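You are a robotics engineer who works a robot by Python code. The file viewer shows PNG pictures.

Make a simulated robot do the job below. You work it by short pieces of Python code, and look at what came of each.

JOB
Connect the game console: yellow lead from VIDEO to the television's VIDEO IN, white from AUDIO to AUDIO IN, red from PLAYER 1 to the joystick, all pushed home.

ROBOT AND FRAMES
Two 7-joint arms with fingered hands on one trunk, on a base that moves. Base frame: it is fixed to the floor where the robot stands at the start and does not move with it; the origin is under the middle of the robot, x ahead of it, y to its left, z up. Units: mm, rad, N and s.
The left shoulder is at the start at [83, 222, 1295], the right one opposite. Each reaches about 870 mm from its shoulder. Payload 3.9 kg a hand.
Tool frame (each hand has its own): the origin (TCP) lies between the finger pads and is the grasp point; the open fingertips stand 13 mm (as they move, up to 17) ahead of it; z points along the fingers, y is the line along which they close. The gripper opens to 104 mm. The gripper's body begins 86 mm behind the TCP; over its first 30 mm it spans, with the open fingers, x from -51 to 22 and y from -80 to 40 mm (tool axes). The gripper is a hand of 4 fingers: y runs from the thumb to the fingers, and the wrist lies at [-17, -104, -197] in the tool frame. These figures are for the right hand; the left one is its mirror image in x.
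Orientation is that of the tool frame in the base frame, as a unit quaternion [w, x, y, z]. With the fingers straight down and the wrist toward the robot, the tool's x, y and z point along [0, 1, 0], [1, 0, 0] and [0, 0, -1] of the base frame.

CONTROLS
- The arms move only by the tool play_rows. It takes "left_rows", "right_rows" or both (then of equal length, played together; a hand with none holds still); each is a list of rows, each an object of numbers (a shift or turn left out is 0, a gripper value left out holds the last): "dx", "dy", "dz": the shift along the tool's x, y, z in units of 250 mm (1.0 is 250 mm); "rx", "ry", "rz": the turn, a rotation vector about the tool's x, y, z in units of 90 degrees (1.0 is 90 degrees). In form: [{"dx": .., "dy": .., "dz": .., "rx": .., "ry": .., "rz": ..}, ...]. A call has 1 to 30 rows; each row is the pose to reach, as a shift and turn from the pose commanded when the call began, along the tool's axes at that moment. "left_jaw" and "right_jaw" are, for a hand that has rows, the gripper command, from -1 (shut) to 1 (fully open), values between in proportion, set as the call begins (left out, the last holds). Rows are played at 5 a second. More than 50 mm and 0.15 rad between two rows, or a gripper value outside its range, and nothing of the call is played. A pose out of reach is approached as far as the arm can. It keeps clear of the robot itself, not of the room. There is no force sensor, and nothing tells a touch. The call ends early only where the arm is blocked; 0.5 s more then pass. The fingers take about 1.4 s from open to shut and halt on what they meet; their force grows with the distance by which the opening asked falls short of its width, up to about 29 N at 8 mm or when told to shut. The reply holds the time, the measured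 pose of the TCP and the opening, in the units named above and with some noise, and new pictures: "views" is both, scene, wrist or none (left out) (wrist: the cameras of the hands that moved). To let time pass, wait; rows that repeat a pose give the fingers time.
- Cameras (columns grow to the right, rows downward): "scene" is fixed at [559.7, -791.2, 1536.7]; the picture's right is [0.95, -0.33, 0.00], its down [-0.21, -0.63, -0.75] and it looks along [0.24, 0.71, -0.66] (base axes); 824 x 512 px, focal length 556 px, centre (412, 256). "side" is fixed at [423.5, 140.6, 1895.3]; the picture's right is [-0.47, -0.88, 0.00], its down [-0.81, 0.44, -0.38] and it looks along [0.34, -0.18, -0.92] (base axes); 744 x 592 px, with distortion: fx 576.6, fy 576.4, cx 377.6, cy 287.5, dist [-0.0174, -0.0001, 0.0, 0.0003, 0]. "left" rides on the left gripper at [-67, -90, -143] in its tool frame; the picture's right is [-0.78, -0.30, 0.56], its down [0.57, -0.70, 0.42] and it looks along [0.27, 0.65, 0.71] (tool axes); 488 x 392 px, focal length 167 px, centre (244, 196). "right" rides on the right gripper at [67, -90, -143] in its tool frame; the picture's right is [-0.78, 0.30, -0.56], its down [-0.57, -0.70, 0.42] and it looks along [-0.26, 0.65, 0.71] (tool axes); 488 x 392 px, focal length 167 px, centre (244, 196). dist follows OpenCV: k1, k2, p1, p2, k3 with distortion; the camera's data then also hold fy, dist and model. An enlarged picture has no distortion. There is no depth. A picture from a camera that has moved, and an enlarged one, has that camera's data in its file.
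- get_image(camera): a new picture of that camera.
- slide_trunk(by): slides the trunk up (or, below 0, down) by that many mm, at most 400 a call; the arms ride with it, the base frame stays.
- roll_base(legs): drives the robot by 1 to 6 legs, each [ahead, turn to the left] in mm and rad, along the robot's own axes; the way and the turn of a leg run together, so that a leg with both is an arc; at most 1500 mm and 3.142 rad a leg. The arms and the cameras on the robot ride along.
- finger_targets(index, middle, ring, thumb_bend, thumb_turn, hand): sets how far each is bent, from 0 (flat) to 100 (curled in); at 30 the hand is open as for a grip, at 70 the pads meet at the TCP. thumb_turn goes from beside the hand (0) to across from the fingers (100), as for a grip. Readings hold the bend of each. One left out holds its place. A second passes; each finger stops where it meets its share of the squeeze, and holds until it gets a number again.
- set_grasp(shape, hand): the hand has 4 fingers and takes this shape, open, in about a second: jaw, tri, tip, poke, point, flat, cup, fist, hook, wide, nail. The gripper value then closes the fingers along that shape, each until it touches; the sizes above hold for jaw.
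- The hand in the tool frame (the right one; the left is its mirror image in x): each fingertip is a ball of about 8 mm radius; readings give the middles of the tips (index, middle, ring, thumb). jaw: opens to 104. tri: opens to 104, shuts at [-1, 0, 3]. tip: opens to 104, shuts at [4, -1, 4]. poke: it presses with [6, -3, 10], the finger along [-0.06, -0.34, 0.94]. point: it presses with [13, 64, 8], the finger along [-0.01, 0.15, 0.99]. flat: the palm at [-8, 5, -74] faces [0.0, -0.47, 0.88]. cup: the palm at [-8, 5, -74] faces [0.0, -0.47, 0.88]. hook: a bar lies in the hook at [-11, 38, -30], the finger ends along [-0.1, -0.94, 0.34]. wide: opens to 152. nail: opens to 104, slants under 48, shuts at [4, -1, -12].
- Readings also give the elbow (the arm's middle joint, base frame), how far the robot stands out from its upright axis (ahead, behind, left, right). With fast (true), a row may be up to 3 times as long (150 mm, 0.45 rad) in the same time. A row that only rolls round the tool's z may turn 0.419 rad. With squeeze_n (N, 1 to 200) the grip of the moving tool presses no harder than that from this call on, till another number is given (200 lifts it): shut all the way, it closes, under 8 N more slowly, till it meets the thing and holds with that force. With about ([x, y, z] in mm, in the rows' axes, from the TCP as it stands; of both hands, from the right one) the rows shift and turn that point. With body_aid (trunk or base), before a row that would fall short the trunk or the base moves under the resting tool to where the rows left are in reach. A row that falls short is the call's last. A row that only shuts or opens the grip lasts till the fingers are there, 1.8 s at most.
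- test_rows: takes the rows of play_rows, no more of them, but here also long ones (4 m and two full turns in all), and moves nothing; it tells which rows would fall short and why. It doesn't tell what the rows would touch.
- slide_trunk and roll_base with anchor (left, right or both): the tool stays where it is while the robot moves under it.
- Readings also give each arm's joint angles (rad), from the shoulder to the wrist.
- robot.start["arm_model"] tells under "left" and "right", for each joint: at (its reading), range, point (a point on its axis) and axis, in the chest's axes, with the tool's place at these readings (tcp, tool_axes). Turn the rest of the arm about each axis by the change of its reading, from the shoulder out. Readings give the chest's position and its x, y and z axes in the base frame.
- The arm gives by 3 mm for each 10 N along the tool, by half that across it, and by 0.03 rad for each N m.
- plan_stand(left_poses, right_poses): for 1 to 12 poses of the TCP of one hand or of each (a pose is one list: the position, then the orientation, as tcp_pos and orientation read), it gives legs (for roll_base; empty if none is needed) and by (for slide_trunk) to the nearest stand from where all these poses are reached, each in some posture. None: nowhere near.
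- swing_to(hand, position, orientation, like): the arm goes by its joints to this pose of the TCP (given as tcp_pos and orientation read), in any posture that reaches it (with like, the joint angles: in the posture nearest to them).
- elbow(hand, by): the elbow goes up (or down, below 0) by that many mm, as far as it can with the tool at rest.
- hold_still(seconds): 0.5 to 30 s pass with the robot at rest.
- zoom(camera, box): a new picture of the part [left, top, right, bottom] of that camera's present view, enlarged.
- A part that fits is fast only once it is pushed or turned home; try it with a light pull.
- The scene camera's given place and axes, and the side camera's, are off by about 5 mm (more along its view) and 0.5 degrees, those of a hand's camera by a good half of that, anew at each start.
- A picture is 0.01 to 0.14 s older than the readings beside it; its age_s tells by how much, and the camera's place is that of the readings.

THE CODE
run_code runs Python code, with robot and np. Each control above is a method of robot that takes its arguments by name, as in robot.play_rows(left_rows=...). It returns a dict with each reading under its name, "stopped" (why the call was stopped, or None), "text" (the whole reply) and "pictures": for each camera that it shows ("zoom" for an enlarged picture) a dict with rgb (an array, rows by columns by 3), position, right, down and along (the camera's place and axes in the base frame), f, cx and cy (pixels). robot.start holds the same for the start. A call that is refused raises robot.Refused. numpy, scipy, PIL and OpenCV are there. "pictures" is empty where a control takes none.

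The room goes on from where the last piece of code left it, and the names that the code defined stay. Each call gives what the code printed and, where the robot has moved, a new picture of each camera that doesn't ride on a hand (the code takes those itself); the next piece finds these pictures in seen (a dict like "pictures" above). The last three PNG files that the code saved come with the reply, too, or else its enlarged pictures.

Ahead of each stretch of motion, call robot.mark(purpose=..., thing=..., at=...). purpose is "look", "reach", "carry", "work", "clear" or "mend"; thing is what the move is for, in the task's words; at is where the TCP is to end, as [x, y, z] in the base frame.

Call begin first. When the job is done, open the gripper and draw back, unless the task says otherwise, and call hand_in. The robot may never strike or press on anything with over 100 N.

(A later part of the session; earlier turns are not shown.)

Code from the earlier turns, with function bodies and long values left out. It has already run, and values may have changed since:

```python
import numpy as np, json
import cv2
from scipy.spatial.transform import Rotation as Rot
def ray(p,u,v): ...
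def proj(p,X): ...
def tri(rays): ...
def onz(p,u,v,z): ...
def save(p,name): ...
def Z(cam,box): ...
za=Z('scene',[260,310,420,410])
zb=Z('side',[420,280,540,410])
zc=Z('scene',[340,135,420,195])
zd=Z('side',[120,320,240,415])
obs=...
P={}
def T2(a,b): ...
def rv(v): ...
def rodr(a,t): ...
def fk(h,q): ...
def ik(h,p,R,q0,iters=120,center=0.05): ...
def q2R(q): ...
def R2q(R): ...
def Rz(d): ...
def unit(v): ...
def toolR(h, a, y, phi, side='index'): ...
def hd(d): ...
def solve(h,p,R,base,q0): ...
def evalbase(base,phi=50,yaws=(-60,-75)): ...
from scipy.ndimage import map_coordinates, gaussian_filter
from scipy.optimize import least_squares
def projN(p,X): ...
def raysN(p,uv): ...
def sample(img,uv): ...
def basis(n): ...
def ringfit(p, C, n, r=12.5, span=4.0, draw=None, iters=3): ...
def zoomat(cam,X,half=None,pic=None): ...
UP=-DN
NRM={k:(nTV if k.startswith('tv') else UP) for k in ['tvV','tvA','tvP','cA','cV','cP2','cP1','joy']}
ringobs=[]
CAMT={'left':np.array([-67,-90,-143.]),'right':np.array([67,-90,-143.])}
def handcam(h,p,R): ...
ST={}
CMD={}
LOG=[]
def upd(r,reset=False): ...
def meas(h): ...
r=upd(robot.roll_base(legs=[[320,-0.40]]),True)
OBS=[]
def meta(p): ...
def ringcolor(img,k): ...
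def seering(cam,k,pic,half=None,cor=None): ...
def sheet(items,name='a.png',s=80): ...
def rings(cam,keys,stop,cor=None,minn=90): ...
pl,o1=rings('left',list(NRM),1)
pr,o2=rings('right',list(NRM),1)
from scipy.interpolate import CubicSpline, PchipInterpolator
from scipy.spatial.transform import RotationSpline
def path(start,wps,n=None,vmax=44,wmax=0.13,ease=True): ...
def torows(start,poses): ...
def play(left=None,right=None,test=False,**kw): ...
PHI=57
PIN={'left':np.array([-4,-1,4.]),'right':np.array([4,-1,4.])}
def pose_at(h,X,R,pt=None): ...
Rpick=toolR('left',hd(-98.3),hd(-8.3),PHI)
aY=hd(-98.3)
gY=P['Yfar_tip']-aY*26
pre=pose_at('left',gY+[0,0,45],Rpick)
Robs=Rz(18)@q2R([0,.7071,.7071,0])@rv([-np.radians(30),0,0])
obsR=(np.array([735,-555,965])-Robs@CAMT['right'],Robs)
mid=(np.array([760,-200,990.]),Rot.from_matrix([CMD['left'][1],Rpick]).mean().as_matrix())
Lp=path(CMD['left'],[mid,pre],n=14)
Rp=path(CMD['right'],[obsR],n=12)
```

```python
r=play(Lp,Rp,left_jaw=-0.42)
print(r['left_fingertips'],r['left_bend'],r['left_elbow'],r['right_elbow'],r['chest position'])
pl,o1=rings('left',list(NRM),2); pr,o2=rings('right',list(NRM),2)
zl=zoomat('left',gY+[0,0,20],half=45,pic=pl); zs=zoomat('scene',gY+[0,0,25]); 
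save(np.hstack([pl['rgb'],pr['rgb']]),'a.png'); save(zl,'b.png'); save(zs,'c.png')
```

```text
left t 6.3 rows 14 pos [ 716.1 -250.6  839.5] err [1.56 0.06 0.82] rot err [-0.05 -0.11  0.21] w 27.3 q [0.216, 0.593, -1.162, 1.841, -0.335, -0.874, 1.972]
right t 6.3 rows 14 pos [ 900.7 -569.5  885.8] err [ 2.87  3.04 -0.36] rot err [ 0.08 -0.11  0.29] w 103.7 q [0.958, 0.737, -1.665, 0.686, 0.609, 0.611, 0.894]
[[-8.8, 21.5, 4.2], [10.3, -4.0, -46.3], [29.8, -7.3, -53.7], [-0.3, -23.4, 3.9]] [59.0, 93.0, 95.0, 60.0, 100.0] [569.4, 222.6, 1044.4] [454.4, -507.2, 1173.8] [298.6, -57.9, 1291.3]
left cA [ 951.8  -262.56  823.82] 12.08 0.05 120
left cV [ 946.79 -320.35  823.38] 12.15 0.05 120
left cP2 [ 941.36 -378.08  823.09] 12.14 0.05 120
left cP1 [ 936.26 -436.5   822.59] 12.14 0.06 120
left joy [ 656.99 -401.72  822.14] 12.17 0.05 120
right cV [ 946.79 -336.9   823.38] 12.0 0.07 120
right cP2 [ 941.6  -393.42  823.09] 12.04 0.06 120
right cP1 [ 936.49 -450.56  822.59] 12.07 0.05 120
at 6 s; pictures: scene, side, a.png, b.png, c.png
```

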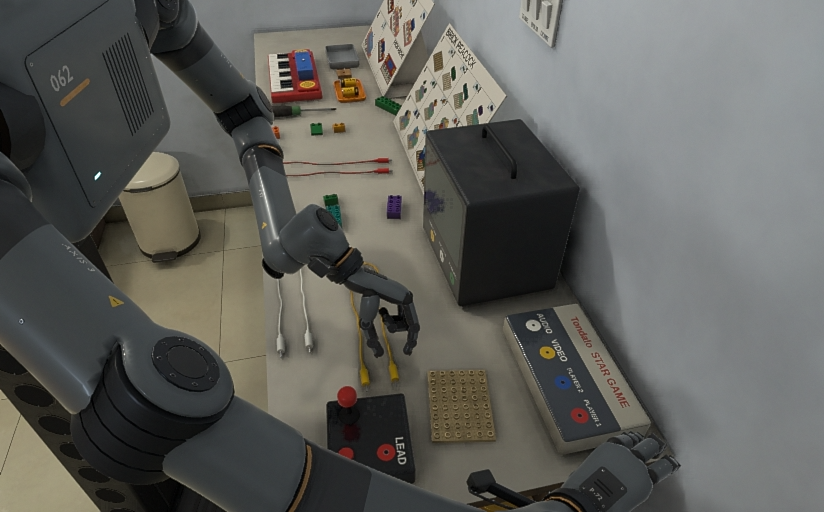

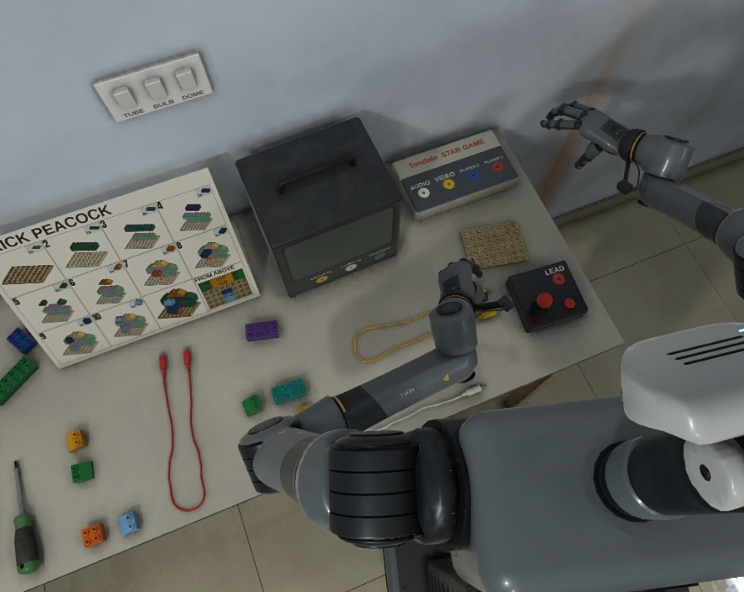

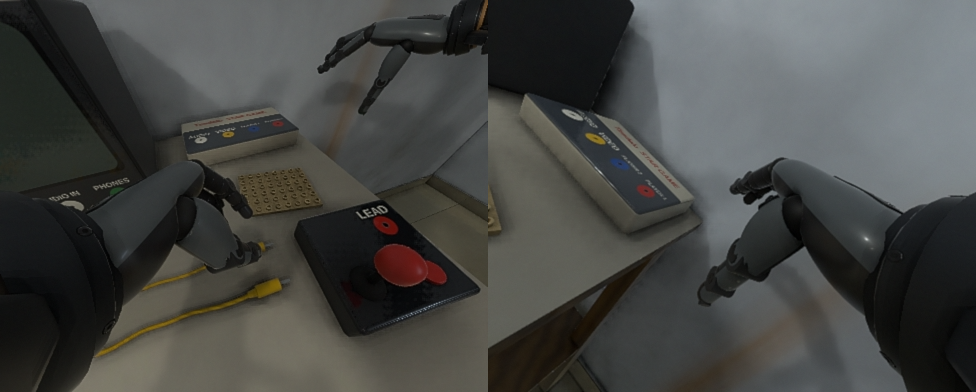

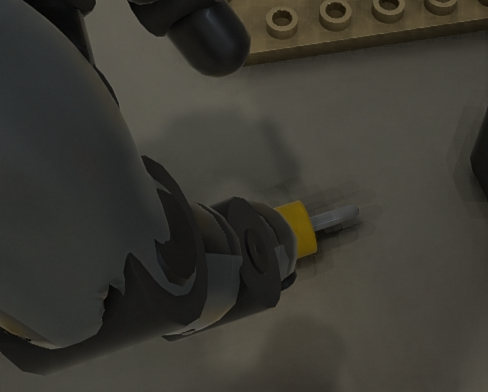

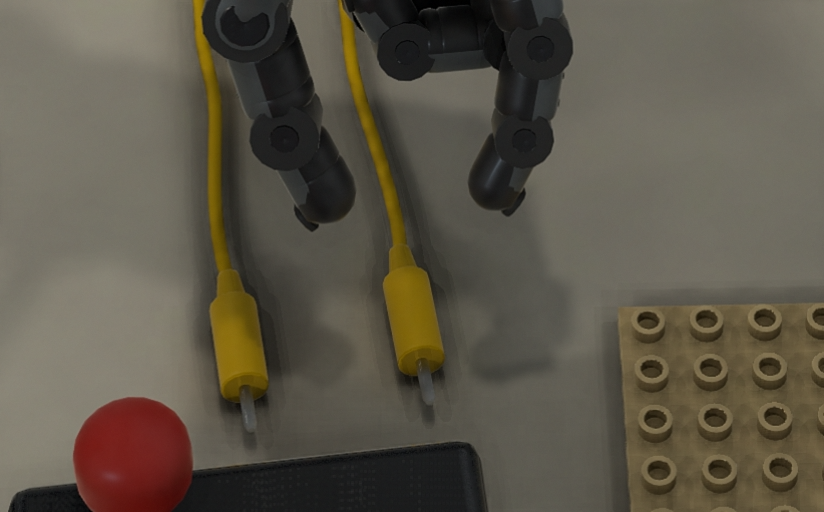

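```python
CAMS=['scene','side','left','right']
CAL={c:np.zeros(6) for c in CAMS}; STOPD={}
def corr(p,d):
    C=np.c_[p['right'],p['down'],p['along']]; U,_,Vt=np.linalg.svd(C); C=U@Vt
    C2=C@rv(d[3:]); q=dict(p); q['position']=np.array(p['position'])+C@d[:3]; q['right'],q['down'],q['along']=C2.T; return q
def cor(cam,stop=None):
    return lambda p: corr(p,CAL[cam]+STOPD.get((cam,stop),0))
KNOWN=[]  # (cam, stop, meta, uv, X base, sigma mm)
def BA(verbose=True):
    names=sorted({o[2] for o in OBS}); stops=sorted({(o[0],o[1]) for o in OBS if o[0] in('left','right')})
    x0=np.r_[np.concatenate([CAL[c] for c in CAMS]),np.zeros(6*len(stops)),np.concatenate([P[n] for n in names])]
    def unpack(x):
        return {c:x[6*i:6*i+6] for i,c in enumerate(CAMS)},{s:x[24+6*i:30+6*i] for i,s in enumerate(stops)},{n:x[24+6*len(stops)+3*i:][:3] for i,n in enumerate(names)}
    def res(x):
        cal,sd_,L=unpack(x); out=[]; cache={}
        for cam,stop,k,m,uv,sg in OBS:
            out.append((projN(corr(m,cal[cam]+sd_.get((cam,stop),0)),L[k])[0]-uv)/max(sg,0.5))
        for cam,stop,m,uv,X,sg in KNOWN:
            c=corr(m,cal[cam]+sd_.get((cam,stop),0)); out.append((projN(c,X)[0]-uv)*np.linalg.norm(X-c['position'])/c['f']/sg)
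        for c in CAMS:
            s=1 if c in('scene','side') else 0.6
            out.append(cal[c]/np.r_[3*s,3*s,5*s,[0.006*s]*3])
        for s in stops: out.append(sd_[s]/np.r_[[0.4]*3,[0.0015]*3])
        for grp in(['cA','cV','cP2','cP1'],['tvV','tvA','tvP']):
            zs=np.array([L[g][2] for g in grp]); out.append((zs-zs.mean())/0.1)
        return np.concatenate(out)
    sol=least_squares(res,x0,loss='soft_l1',f_scale=2,x_scale='jac')
    cal,sd_,L=unpack(sol.x); CAL.update(cal); STOPD.update(sd_); P.update({k:v.copy() for k,v in L.items()})
    if verbose:
        for c in CAMS: print(c,cal[c][:3],np.degrees(cal[c][3:]))
        for s in stops: print(s,sd_[s][:3],np.degrees(sd_[s][3:]))
        for n in names: print(n,L[n])
        r=sol.fun[:2*len(OBS)]; print('rms',r.std(),'max',np.abs(r).max(),'known',sol.fun[2*len(OBS):2*len(OBS)+2*len(KNOWN)])
pl_,Rl_=meas('left'); tips=[pl_+Rl_@np.array(t) for t in ST['left_fingertips']]
KNOWN.append(('scene',2,meta(zs),np.array([494,185.]),tips[0],0.7))
KNOWN.append(('scene',2,meta(zs),np.array([326,193.]),tips[3],0.7))
KNOWN.append(('left',2,meta(zl),np.array([217,43.]),tips[0],0.7))
BA()
for k,v in obs.items():
    if k not in NRM:
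        P[k],e=tri([ray(cor('scene')(v[0][0]),*v[0][1:]),ray(cor('side')(v[1][0]),*v[1][1:])]); print(k,P[k],e)
print('tip from left+scene',tri([ray(cor('left',2)(zl),359,211),ray(cor('scene')(zs),431,405)]))
```

```text
scene [ 0.22 -0.25 -5.53] [-0.25  0.08 -0.42]
side [-0.16 -0.76 -5.25] [-0.07  0.15 -0.3 ]
left [ 0.57 -2.14 -3.22] [0.06 0.12 0.03]
right [-0.63 -3.32  0.11] [0.12 0.14 0.18]
('left', 0) [ 0.11 -0.09 -0.  ] [ 0.02  0.03 -0.01]
('left', 1) [-0.07 -0.11 -0.11] [ 0.04 -0.01 -0.03]
('left', 2) [-0.01  0.11  0.07] [-0.04 -0.01  0.05]
('right', 0) [ 0.06  0.01 -0.07] [0.01 0.02 0.04]
('right', 1) [-0.08 -0.02  0.14] [-0.02  0.02 -0.01]
('right', 2) [-0.01 -0.11 -0.07] [ 0.03 -0.02 -0.  ]
cA [ 962.62 -265.53  821.24]
cP1 [ 943.88 -444.25  821.25]
cP2 [ 950.16 -384.56  821.27]
cV [ 956.39 -325.14  821.26]
joy [ 656.68 -408.74  819.87]
tvA [879.34 -45.52 817.12]
tvP [ 874.98 -110.26  817.14]
tvV [883.61  19.3  817.14]
rms 0.1640262010315644 max 0.4769514369929766 known [ 0.43 -0.99 -0.97  1.08  0.27 -1.02]
ball [ 622.31 -334.92  867.04] [0.11, 0.11]
btn [ 602.34 -395.89  821.92] [0.03, 0.03]
Yfar_tip [ 709.3  -286.91  786.03] [0.09, 0.09]
Yfar_tail [ 716.58 -235.81  788.08] [0.23, 0.23]
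Ynear_tip [ 661.6  -279.8   785.73] [0.17, 0.17]
Ynear_tail [ 668.74 -229.22  788.11] [0.21, 0.21]
Wfar_tip [ 590.48 -175.25  786.28] [0.22, 0.22]
Wfar_tail [ 596.79 -124.07  788.16] [0.38, 0.38]
Wnear_tip [ 542.58 -169.53  786.06] [0.11, 0.11]
Wnear_tail [ 548.87 -118.55  788.43] [0.01, 0.01]
RL_tip [905.95 367.43 785.45] [0.01, 0.01]
RL_tail [860.33 380.59 785.09] [0.07, 0.07]
RR_tip [892.72 320.66 785.86] [0.09, 0.09]
RR_tail [847.09 334.03 785.36] [0.16, 0.16]
plate_stud [ 741.27 -389.73  789.75] [0.42, 0.42]
tip from left+scene (array([ 709.57, -287.68,  785.87]), [0.28, 0.28])
at 6 s; pictures: none, as the robot has not moved
```

```python
def colscore(s,col):
    r,g,b=s[...,0],s[...,1],s[...,2]
    if col=='Y': return (r+g)/2-b
    if col=='R': return r-(g+b)/2
    return (r+g+b)/3
def silh(p,F,a,rb,Lb,bev=0.5):
    # 3D silhouette points of the barrel and outward 3D directions
    v=unit(F-a*Lb/2-p['position']); n=unit(np.cross(a,v)); m=np.cross(n,a)  # m: away from camera
    X=[];N=[]
    dist=np.linalg.norm(np.cross(F-p['position'],a)); s=rb/dist; c=np.sqrt(1-s*s)
    for sg in(1,-1):
        d=sg*n*c-m*s
        for t in np.linspace(1.5,Lb-1.5,16): X.append(F-a*t+rb*d); N.append(d)
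    for end,sa in((0,1),(Lb,-1)):
        E=F-a*end; facing=(p['position']-E)@(sa*a)>0
        for th in np.radians([-62,-52,-42,-32,-20,-7,7,20,32,42,52,62]):
            d=(m if facing else -m)*np.cos(th)+n*np.sin(th)
            vv=unit(E+rb*d-p['position']); tg=np.cross(a,d); nn=unit(np.cross(tg,vv)); nn*=np.sign(nn@(sa*a))
            X.append(E+(rb-bev)*d-sa*a*bev+nn*bev); N.append(nn)
    return np.array(X),np.array(N)
def edges(p,X,N,col,span):
    img=p['rgb'].astype(float); H,W=img.shape[:2]; tt=np.linspace(-span,span,41); out=[]
    uv=projN(p,(X[:,None,:]+N[:,None,:]*tt[None,:,None]).reshape(-1,3)).reshape(len(X),41,2)
    s=colscore(sample(img,uv),col)
    for i in range(len(X)):
        if uv[i,:,0].min()<1 or uv[i,:,0].max()>W-1 or uv[i,:,1].min()<1 or uv[i,:,1].max()>H-1: continue
        g=-np.gradient(gaussian_filter(s[i],1.0)); 
        if col=='W': g=np.abs(g)
        k=np.argmax(g)
        if k<2 or k>38 or g[max(0,k-6):k+7].sum()<(10 if col=='W' else 14): continue
        lo,hi=max(0,k-4),min(41,k+5); w=np.maximum(g[lo:hi]-0.3*g[k],0)
        out.append((i,(uv[i,lo:hi]*w[:,None]).sum(0)/w.sum()))
    return out
def plugfit(pics,F,a,col,rb,Lb,free=False,spans=(4,2.5,1.5,1.2),prior=None):
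    F=np.array(F,float); a=unit(a)
    for span in spans:
        E=[edges(p,*silh(p,F,a,rb,Lb),col,span) for p in pics]; u,v=basis(a) if abs(a[1])<0.9 else (unit(np.cross(a,[1,0,0])),np.cross(a,unit(np.cross(a,[1,0,0]))))
        def un(x): return F+x[:3],unit(a+u*x[3]+v*x[4]),rb+x[5]*free,Lb+x[6]*free
        def res(x):
            F_,a_,r_,L_=un(x); out=[]
            for p,e in zip(pics,E):
                if not e: continue
                X,N=silh(p,F_,a_,r_,L_); idx=[i for i,_ in e]; d=raysN(p,np.array([w for _,w in e]))
                D=X[idx]-p['position']; rng=np.linalg.norm(D,axis=1)
                out.append(((p['position']+d*rng[:,None]-X[idx])*N[idx]).sum(1))
            out.append(x*np.r_[[0.02]*3,0.3,0.3,0.05,0.05])
            if prior is not None: out.append(prior(F_,a_))
            return np.concatenate(out)
        sol=least_squares(res,np.zeros(7),loss='cauchy',f_scale=max(0.15,span*0.1)); F,a,rb,Lb=un(sol.x)
    r=sol.fun[:sum(len(e) for e in E)]
    return dict(F=F,a=a,rb=rb,Lb=Lb,n=[len(e) for e in E],inl=int((np.abs(r)<0.35).sum()),mad=float(np.median(np.abs(r))),E=E)
def drawplug(p,f,Lp=12,size=200,scale=2,extra=[]):
    im=cv2.resize(p['rgb'],None,fx=scale,fy=scale,interpolation=cv2.INTER_CUBIC)
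    im=(255*(im/255.)**0.7).astype(np.uint8)
    X,N=silh(p,f['F'],f['a'],f['rb'],f['Lb'])
    for e in projN(p,X)*scale: cv2.circle(im,(int(e[0]),int(e[1])),1,(255,0,255),-1)
    for t in(0,Lp/2,Lp): e=projN(p,f['F']+f['a']*t)[0]*scale; cv2.circle(im,(int(e[0]),int(e[1])),2,(0,255,255),-1)
    for Xe in extra: e=projN(p,Xe)[0]*scale; cv2.circle(im,(int(e[0]),int(e[1])),2,(0,255,0),-1)
    u,v=(projN(p,f['F']-f['a']*6)[0]*scale).astype(int); s=size; u=min(max(u,0),im.shape[1]); v=min(max(v,0),im.shape[0])
    return cv2.copyMakeBorder(im,s,s,s,s,0)[v:v+2*s,u:u+2*s]
PL={}; ims=[]
for nm,col,pp in [('Yfar','Y',(za,zb)),('Ynear','Y',(za,zb)),('Wfar','W',(za,zb)),('Wnear','W',(za,zb)),('RL','R',(zc,zd)),('RR','R',(zc,zd))]:
    pics=[cor('scene')(pp[0]),cor('side')(pp[1])]; a=unit(P[nm+'_tip']-P[nm+'_tail']); a[2]=0
    f=plugfit(pics,P[nm+'_tip']-a*(9 if col=='R' else 12),a,col,7,28,free=True,spans=(3,2,1.5,1.2)); PL[nm]=f
    print(nm,f['F'],f['a'],round(f['rb'],2),round(f['Lb'],2),f['n'],f['inl'],round(f['mad'],2))
    if nm in('Yfar','Wfar','RR'): ims.append(np.vstack([drawplug(p,f,Lp=9 if col=='R' else 12,size=170) for p in pics]))
save(np.hstack(ims),'a.png')
```

```text
Yfar [ 711.55 -273.79  786.08] [-0.14 -0.99  0.  ] 6.3 27.91 [50, 50] 99 0.05
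Ynear [ 663.85 -267.06  786.18] [-0.14 -0.99 -0.  ] 6.31 27.83 [50, 50] 98 0.06
Wfar [ 592.26 -161.99  786.27] [-0.12 -0.99  0.  ] 6.44 27.92 [52, 50] 97 0.05
Wnear [ 544.45 -156.47  786.37] [-0.12 -0.99  0.  ] 6.43 27.89 [47, 51] 93 0.05
RL [896.87 370.14 785.33] [ 0.96 -0.28  0.01] 6.36 27.9 [49, 50] 99 0.05
RR [883.76 323.77 785.42] [ 0.96 -0.27  0.  ] 6.32 27.95 [49, 50] 99 0.05
at 6 s; pictures: a.png
```

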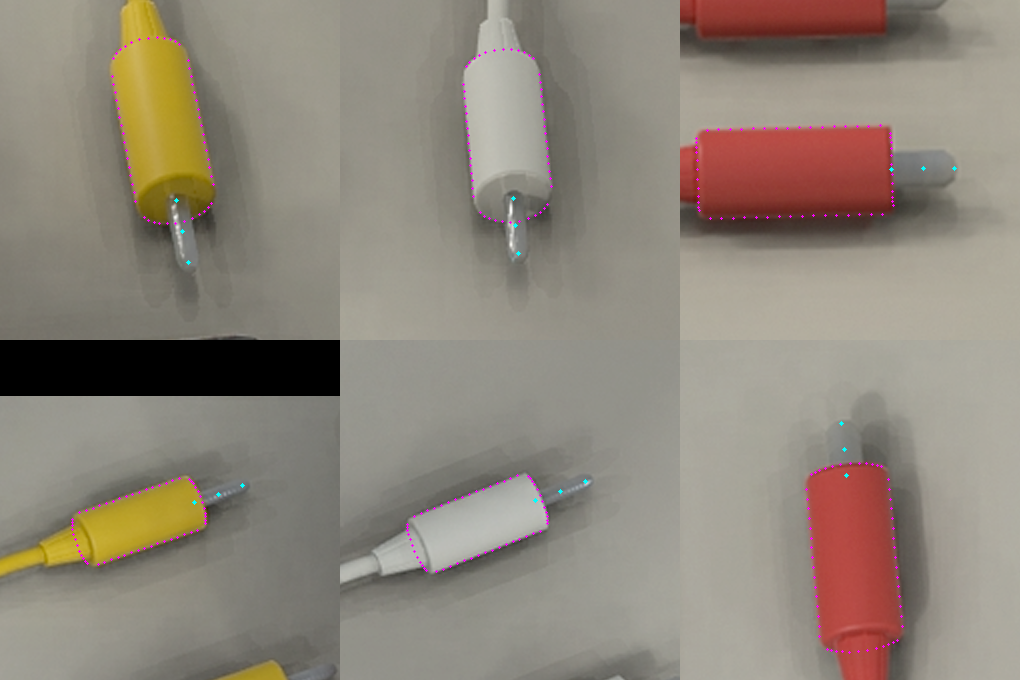

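```python
r=upd(robot.finger_targets(hand='left',thumb_turn=92,middle=100,ring=100))
print(r['left_fingertips'],r['left_bend'],r['left_width'],r['left_shape'],r['left_tcp_pos'])
zs=zoomat('scene',gY+[0,0,45]); zr=zoomat('right',gY+[0,0,45]) if False else None
zl=zoomat('left',gY+[0,0,40],half=45)
save(zs,'a.png'); save(zl,'b.png')
```

```text
[[-8.8, 21.5, 4.2], [11.1, -6.7, -56.5], [30.7, -10.9, -60.2], [-10.6, -25.4, 2.0]] [59.0, 100.0, 100.0, 58.0, 94.0] 31.8 fingers [716.2, -250.3, 839.9]
at 7 s; pictures: scene, side, a.png, b.png
```

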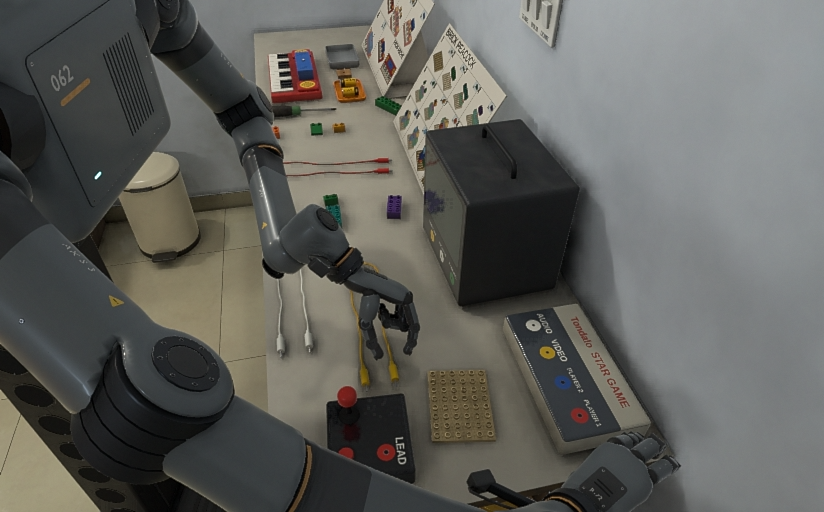

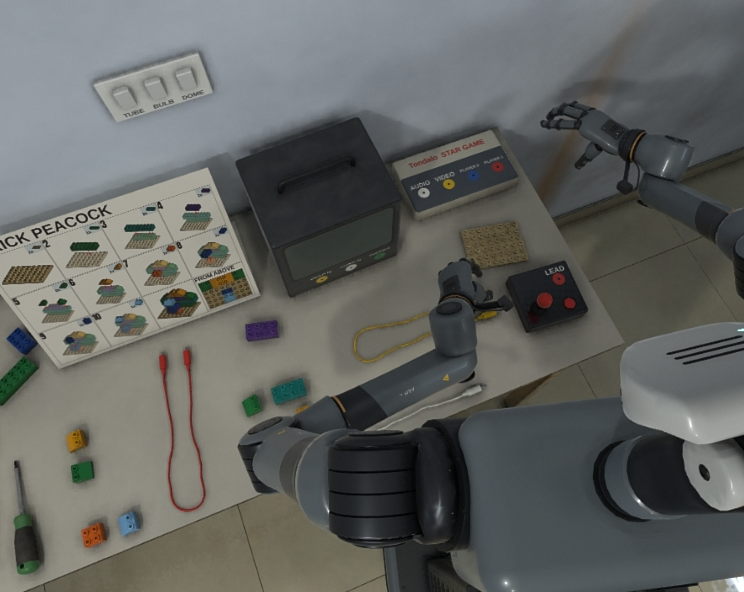

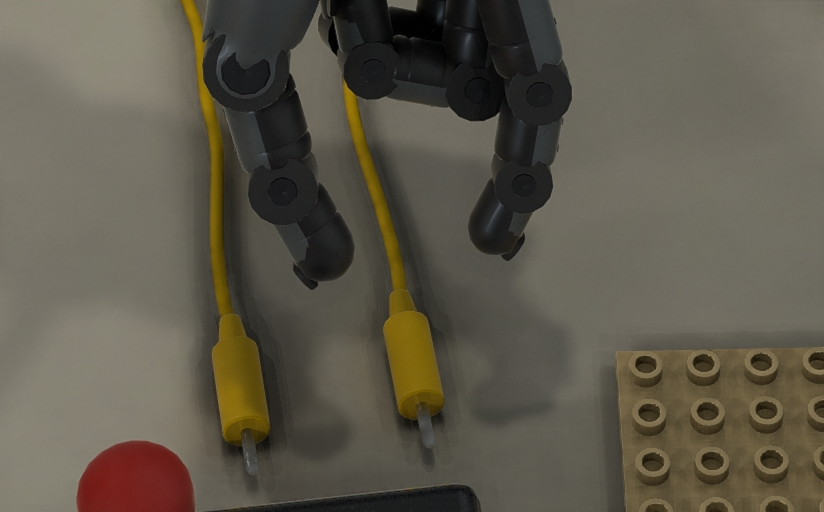

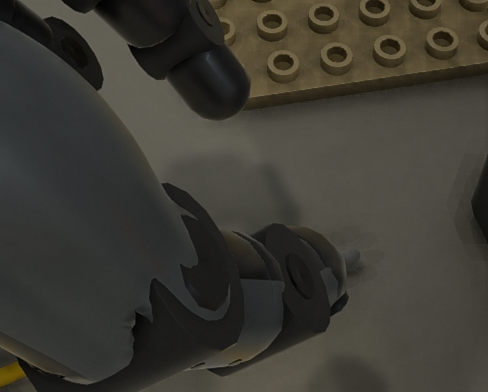

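```python
PIN['left']=np.array([-8.2,-1.6,3.3]); ZT=779.8
def comp(h,pose):
    p,R=meas(h); dp=p-CMD[h][0]; dR=R@CMD[h][1].T
    return (pose[0]-dp, dR.T@pose[1])
def tipsW(h):
    p,R=meas(h); return np.array([p+R@np.array(t) for t in ST[h+'_fingertips']])
f=PL['Yfar']; a=unit(f['a']*[1,1,0]); g=f['F']-a*16; g[2]=ZT+9.8
Rpick=toolR('left',a,np.cross(UP,a),PHI)
tgt=comp('left',pose_at('left',g,Rpick))
robot.mark(purpose='reach',thing='yellow lead',at=[float(x) for x in tgt[0].round()])
m1=(tgt[0]+[0,0,14],tgt[1])
r=play(path(CMD['left'],[m1,tgt],vmax=14),squeeze_n=20)
print(g,tipsW('left'),r['left_fingertips'])
zs=zoomat('scene',g); zl=zoomat('left',g,half=41)
save(zs,'a.png'); save(zl,'b.png')
```

```text
left t 8.4 rows 4 pos [ 716.8 -252.   787.9] err [ 1.8  -2.05  1.22] rot err [-0.53 -0.44  0.33] w 31.6 q [0.19, 0.529, -1.168, 1.648, -0.449, -0.74, 2.058]
[ 713.84 -257.96  789.6 ] [[ 736.72 -264.59  789.39]
 [ 715.57 -211.03  828.89]
 [ 714.06 -192.24  821.16]
 [ 690.22 -258.27  791.89]] [[-8.8, 21.5, 4.2], [11.1, -6.7, -56.5], [30.7, -10.9, -60.2], [-10.6, -25.4, 2.0]]
at 8 s; pictures: scene, side, a.png, b.png
```

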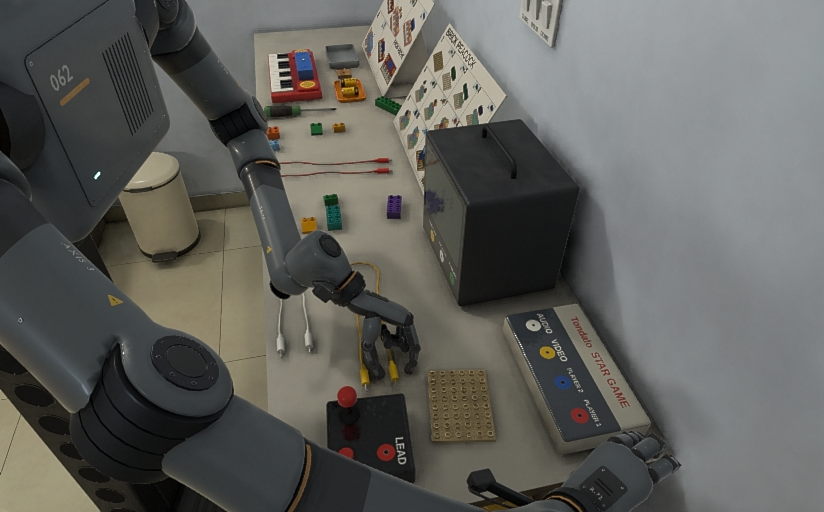

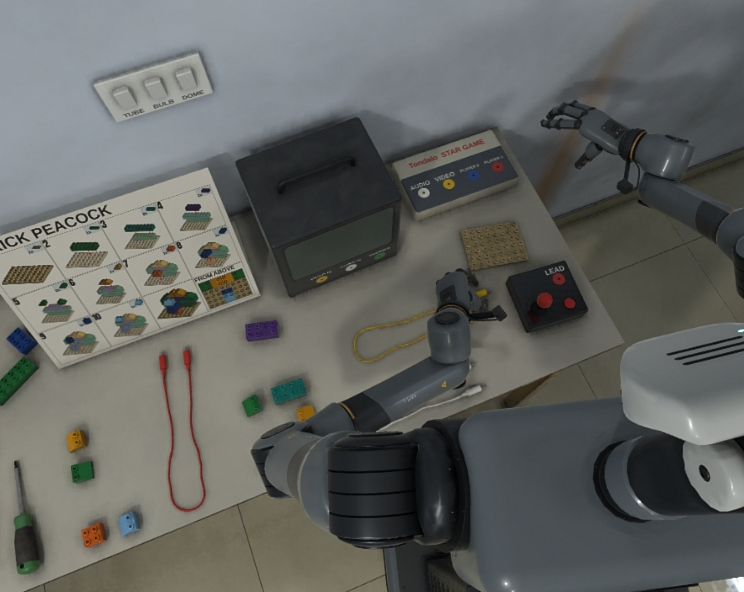

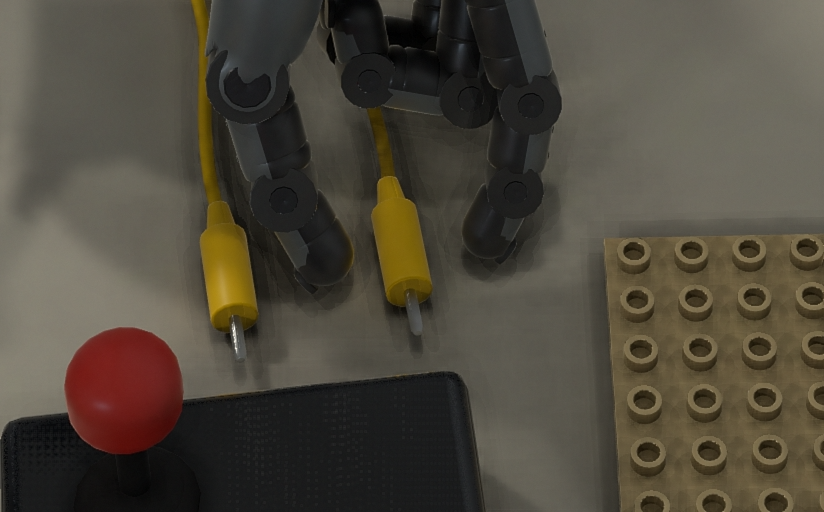

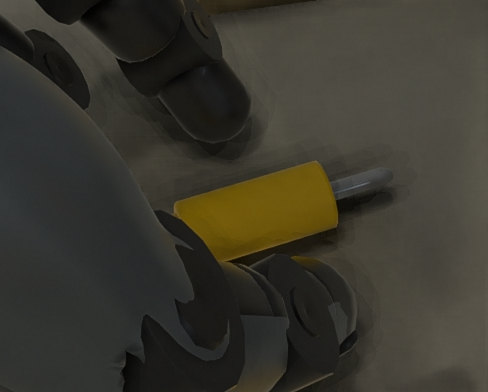

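```python
cs,cl=cor('scene')(zs),cor('left')(zl)
f=plugfit([cs,cl],PL['Yfar']['F'],PL['Yfar']['a'],'Y',6.35,27.9,spans=(3,2,1.5,1.2)); print(f['F'],f['a'],f['n'],f['inl'],f['mad'])
f1=plugfit([cl],PL['Yfar']['F'],PL['Yfar']['a'],'Y',6.35,27.9,spans=(3,2,1.5,1.2)); print('left only',f1['F'],f1['a'],f1['n'],f1['inl'],f1['mad'])
T=tipsW('left')
def drawtips(p,T,rad=(7.3,8.3),scale=2):
    im=cv2.resize(p['rgb'],None,fx=scale,fy=scale,interpolation=cv2.INTER_CUBIC); im=(255*(im/255.)**0.55).astype(np.uint8)
    for X,rr in zip((T[0],T[3]),rad):
        e=projN(p,X)[0]*scale; cv2.circle(im,(int(e[0]),int(e[1])),int(rr*p['f']/((X-p['position'])@p['along'])*scale),(0,255,0),1)
    return im
save(drawtips(cs,T)[200:800,400:1300],'a.png'); save(drawtips(cl,T),'b.png')
```

```text
[ 711.49 -274.76  785.52] [-0.14 -0.99 -0.  ] [48, 46] 77 0.043587151777372296
left only [ 710.68 -274.41  786.98] [-0.15 -0.99  0.03] [46] 44 0.02455275143227207
at 8 s; pictures: a.png, b.png
```

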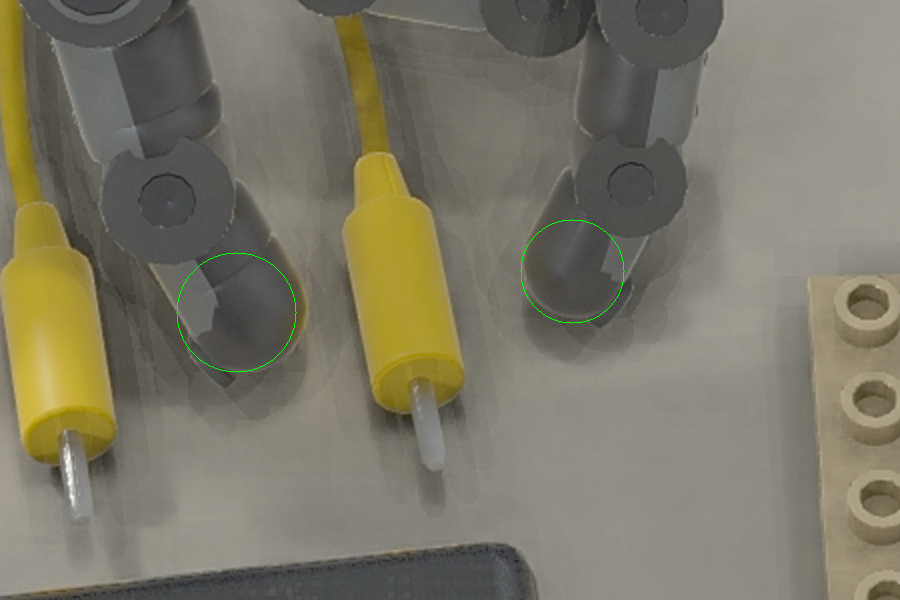

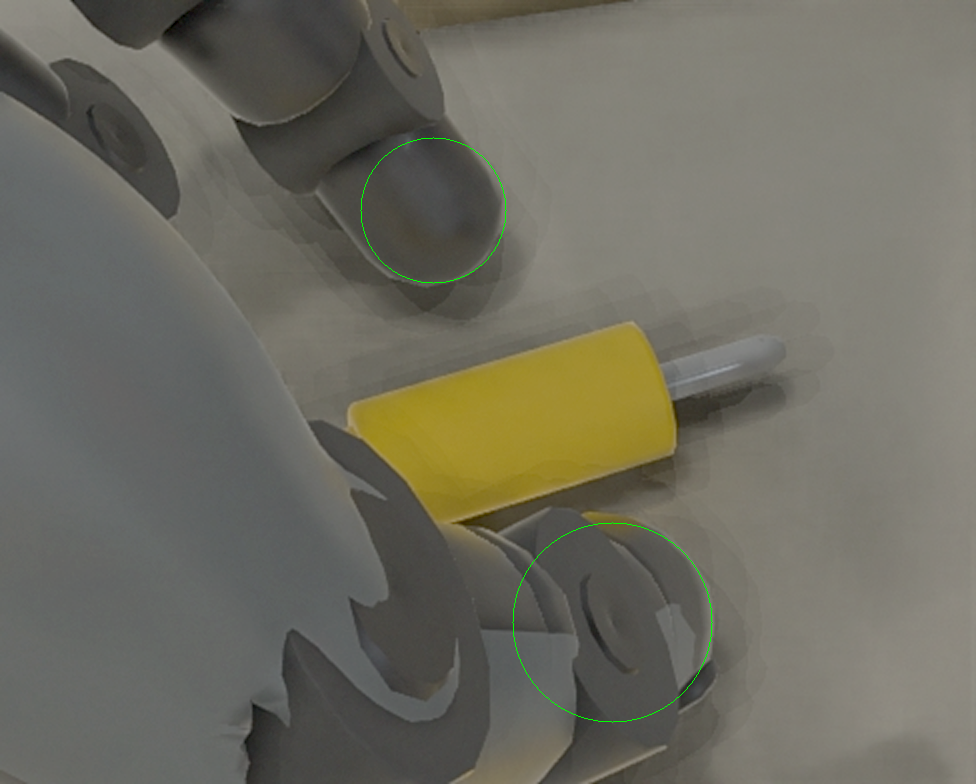

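```python
def nudge(h,d,n=1,R=None,**kw):
    p,R0=CMD[h]; poses=path(CMD[h],[(p+np.array(d,float),R0 if R is None else R@R0)],n=n,ease=n>2)
    return play(**{h:poses},**kw)
r=nudge('left',-a*2.5+[0,0,-1.2])
print(tipsW('left'),r['left_fingertips'])
r=upd(robot.finger_targets(hand='left',index=78,thumb_bend=78,thumb_turn=94.5))
print(r['text']); print(tipsW('left'))
zs=zoomat('scene',g); zl=zoomat('left',g,half=41)
save(zs,'a.png'); save(zl,'b.png')
```

```text
left t 9.0 rows 1 pos [ 716.4 -250.9  788.6] err [ 1.04 -3.42  3.12] rot err [-0.45 -0.42  0.15] w 32.0 q [0.188, 0.532, -1.166, 1.651, -0.449, -0.735, 2.056]
[[ 736.28 -263.55  790.07]
 [ 715.32 -209.99  829.65]
 [ 713.86 -191.17  821.94]
 [ 689.81 -257.09  792.6 ]] [[-8.8, 21.5, 4.2], [11.1, -6.7, -56.5], [30.7, -10.9, -60.2], [-10.6, -25.4, 2.0]]
time: 10.2
left_tcp_pos: [715.7, -249.9, 789.0]
left_orientation: [0.19, 0.725, 0.626, -0.215]
left_width: 5.4
left_shape: fingers
left_bend: [54.0, 100.0, 100.0, 81.0, 98.0]
left_fingertips: [[-9.0, 27.7, 6.0], [11.1, -6.7, -56.5], [30.7, -10.9, -60.2], [-8.5, 9.4, -3.9]]
left_joint angles: [0.188, 0.536, -1.168, 1.655, -0.447, -0.737, 2.054]
left_elbow: [558.2, 210.3, 1034.7]
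right_tcp_pos: [899.9, -568.3, 886.4]
right_orientation: [0.152, 0.565, 0.783, 0.211]
right_width: 103.7
right_shape: jaw
right_bend: [30.0, 30.0, 30.0, 30.0, 98.0]
right_fingertips: [[12.3, 59.0, 3.3], [-11.2, 60.0, 3.5], [-34.8, 59.8, -0.4], [0.0, -59.5, 0.1]]
right_joint angles: [0.958, 0.738, -1.665, 0.688, 0.607, 0.609, 0.894]
right_elbow: [453.2, -505.9, 1171.0]
trunk travel left (down, up): [-744.0, 196.0]
robot x, y, heading: [301.2, -60.2, -0.383]
stands out: [822.0, 238.0, 419.0, 442.0]
chest position: [297.3, -56.1, 1291.3]
chest axes: [[0.9281, -0.3724, 0.001], [0.3724, 0.9281, 0.0], [-0.001, 0.0004, 1.0]]
[[ 741.56 -264.59  789.11]
 [ 714.62 -208.99  830.05]
 [ 713.16 -190.17  822.34]
 [ 724.24 -256.15  796.99]]
at 12 s; pictures: scene, side, a.png, b.png
```

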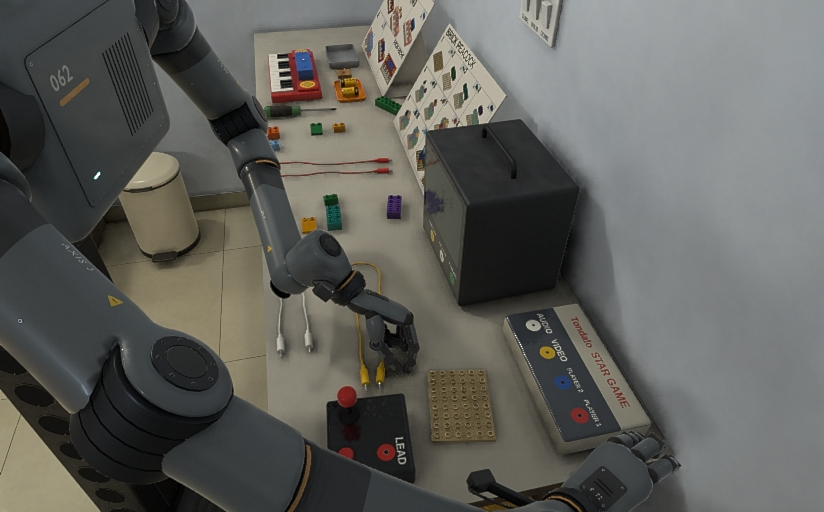

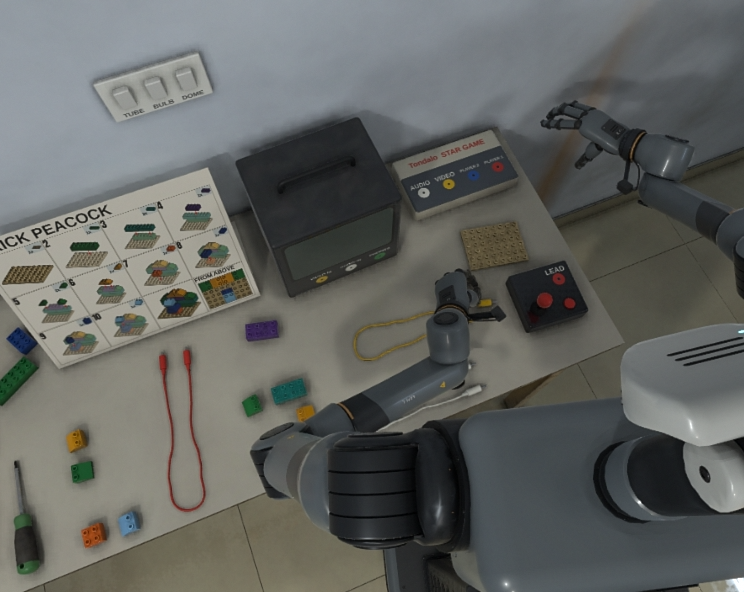

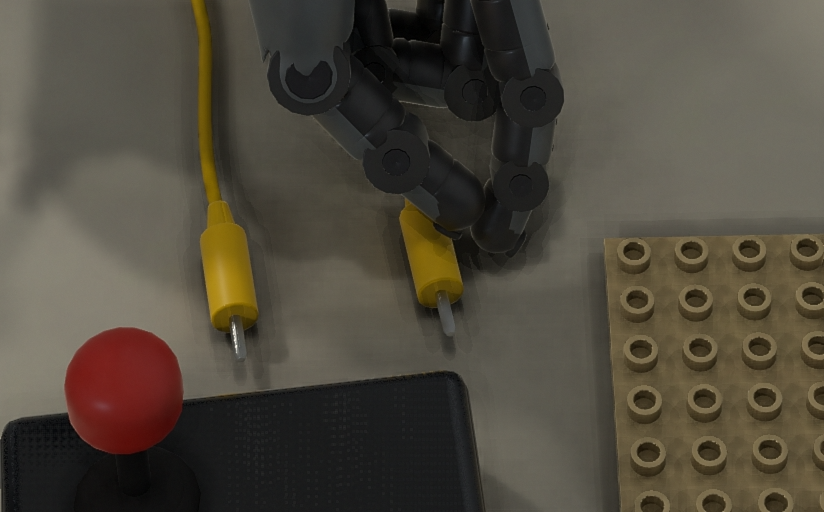

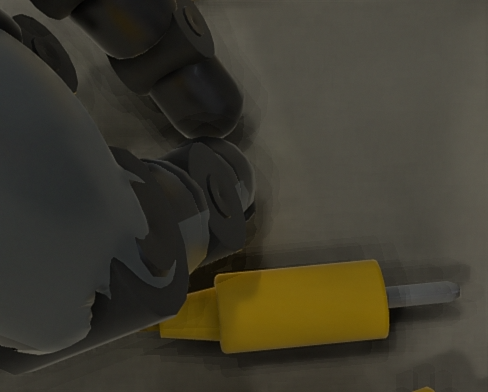

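```python
robot.mark(purpose='mend',thing='yellow lead',at=[722,-250,803])
r=nudge('left',[7,-1,16],n=2)
r=upd(robot.finger_targets(hand='left',index=62,thumb_bend=61,thumb_turn=94.5))
print(r['left_fingertips'],r['left_bend'],r['left_width'],r['left_tcp_pos']); print(tipsW('left'))
zs=zoomat('scene',g); zl=zoomat('left',g+[8,0,0],half=41)
cs,cl=cor('scene')(zs),cor('left')(zl)
f=plugfit([cs,cl],PL['Yfar']['F']+[9,-2,0],hd(-95),'Y',6.35,27.9,spans=(4,3,2,1.5,1.2)); print(f['F'],f['a'],f['n'],f['inl'],f['mad'])
save(np.hstack([drawplug(cs,f,13,size=260),drawplug(cl,f,13,size=260)]),'a.png')
```

```text
left t 12.6 rows 2 pos [ 724.1 -249.5  800.6] err [ 1.74 -1.02 -0.88] rot err [ 0.01 -0.17  0.24] w 0.1 q [0.222, 0.562, -1.176, 1.696, -0.386, -0.775, 2.033]
[[-8.7, 17.6, 4.2], [11.1, -6.7, -56.5], [30.7, -10.9, -60.2], [-7.0, -23.0, 3.6]] [62.0, 100.0, 100.0, 61.0, 96.0] 24.5 [724.1, -249.6, 800.5]
[[ 740.15 -261.59  801.72]
 [ 723.13 -209.01  841.88]
 [ 721.61 -190.14  834.32]
 [ 700.22 -254.08  801.26]]
numpy/_core/fromnumeric.py:3860: RuntimeWarning: Mean of empty slice.
  return _methods._mean(a, axis=axis, dtype=dtype,
numpy/_core/_methods.py:144: RuntimeWarning: invalid value encountered in scalar divide
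  ret = ret.dtype.type(ret / rcount)
[ 720.55 -275.79  786.08] [-0.09 -1.    0.  ] [0, 0] 0 nan
at 14 s; pictures: scene, side, a.png
```

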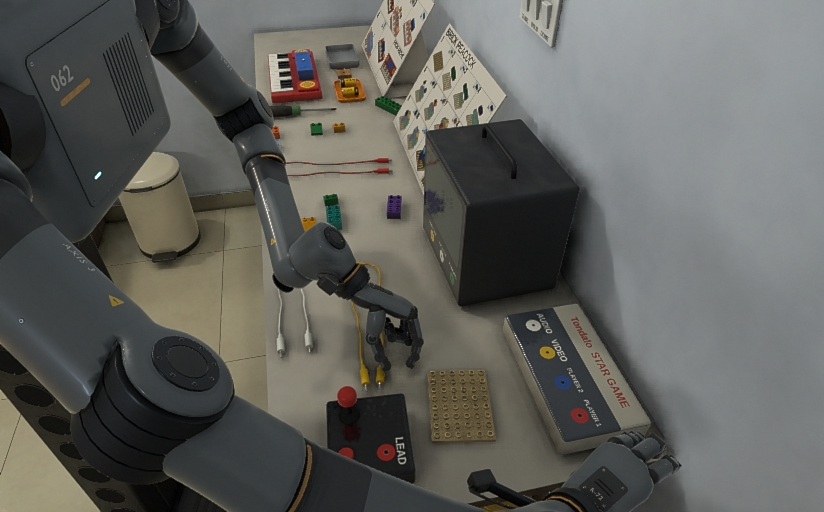

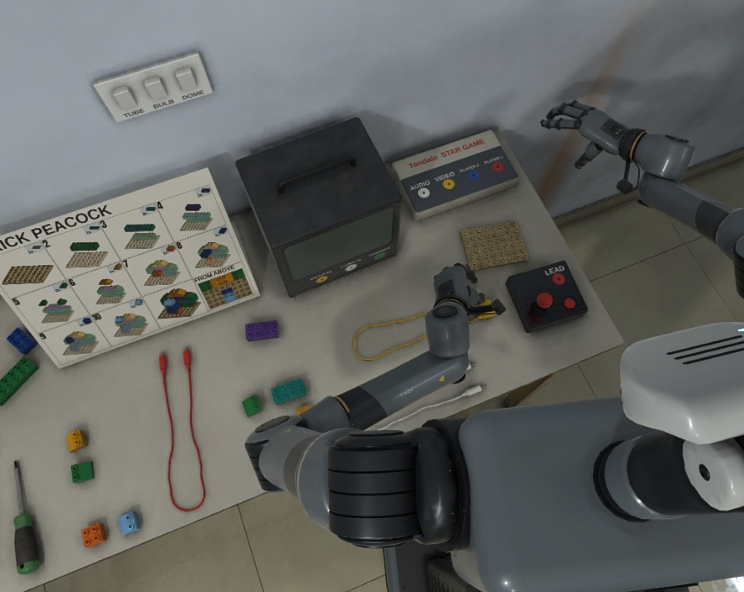

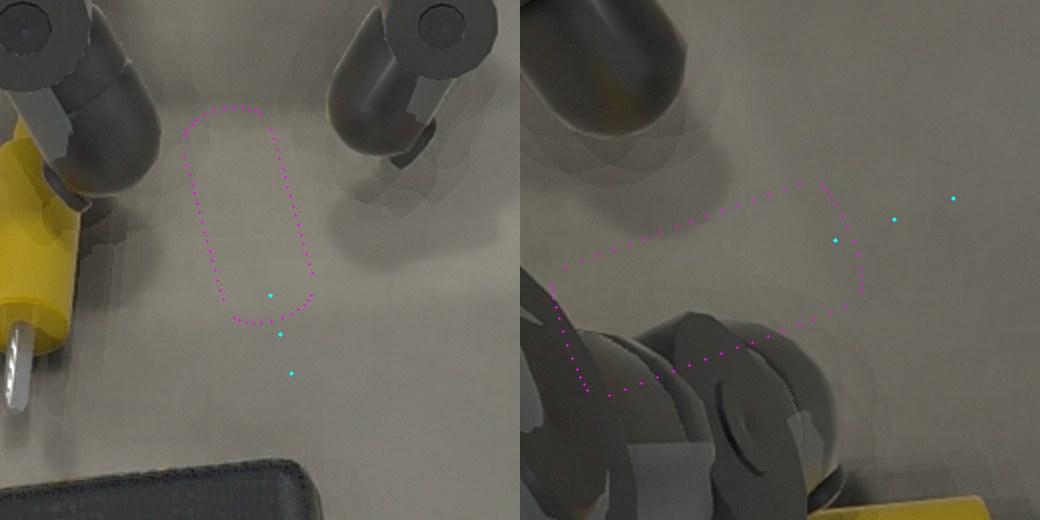

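```python
zs=zoomat('scene',[690,-255,790]); zl=zoomat('left',[680,-260,786],half=70); zd_=zoomat('side',[690,-255,790])
save(zs,'a.png'); save(zl,'b.png'); save(zd_,'c.png')
```

```text
at 14 s; pictures: a.png, b.png, c.png
```

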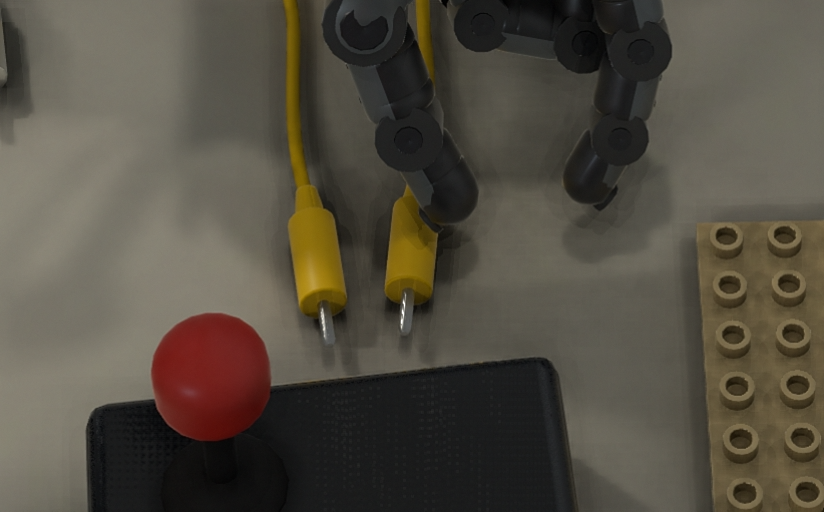

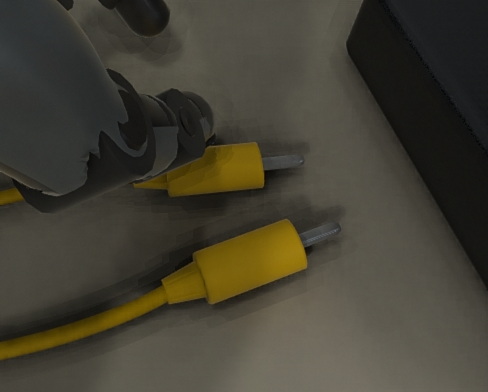

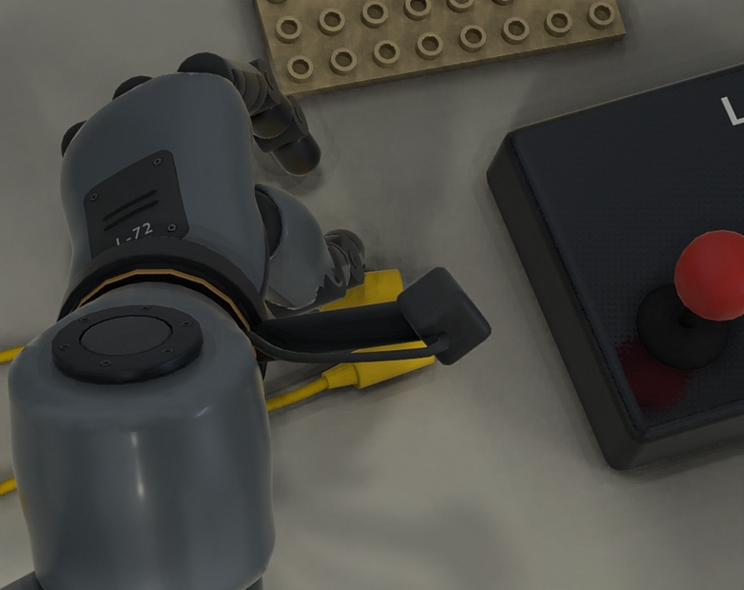

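```python
cs,cl=cor('scene')(zs),cor('left')(zl)
def init2(pics,uvF,uvT):
    F,_=tri([ray(p,*u) for p,u in zip(pics,uvF)]); T,_=tri([ray(p,*u) for p,u in zip(pics,uvT)]); return F,unit(T-F)
F=onz(cs,409,291,786.2); T=onz(cs,405,332,786.2); a=unit(T-F); print(F,a)
f=plugfit([cs,cl],F,a,'Y',6.35,27.9,spans=(3,2,1.5,1.2)); print(f['F'],f['a'],f['n'],f['inl'],f['mad'],np.degrees(np.arctan2(f['a'][1],f['a'][0])))
f2=plugfit([cs,cl],PL['Ynear']['F'],PL['Ynear']['a'],'Y',6.35,27.9,spans=(3,2,1.5,1.2)); print(f2['F'],f2['a'],f2['n'],f2['inl'],f2['mad'])
save(np.hstack([drawplug(cs,f,13,size=260),drawplug(cl,f,13,size=260)]),'a.png')
g=f['F']-f['a']*17; print(g, np.linalg.norm(np.cross(g-f2['F'],f2['a'])))
```

```text
[ 687.   -270.09  786.2 ] [-0.36 -0.93  0.  ]
[ 686.97 -269.33  784.88] [-0.36 -0.93  0.01] [43, 23] 64 0.05529185772584058 -110.82782755895467
[ 663.74 -267.6   787.3 ] [-0.14 -0.99  0.02] [51, 48] 61 0.10046639066800328
[ 693.02 -253.44  784.75] 27.01556787745097
at 14 s; pictures: a.png
```

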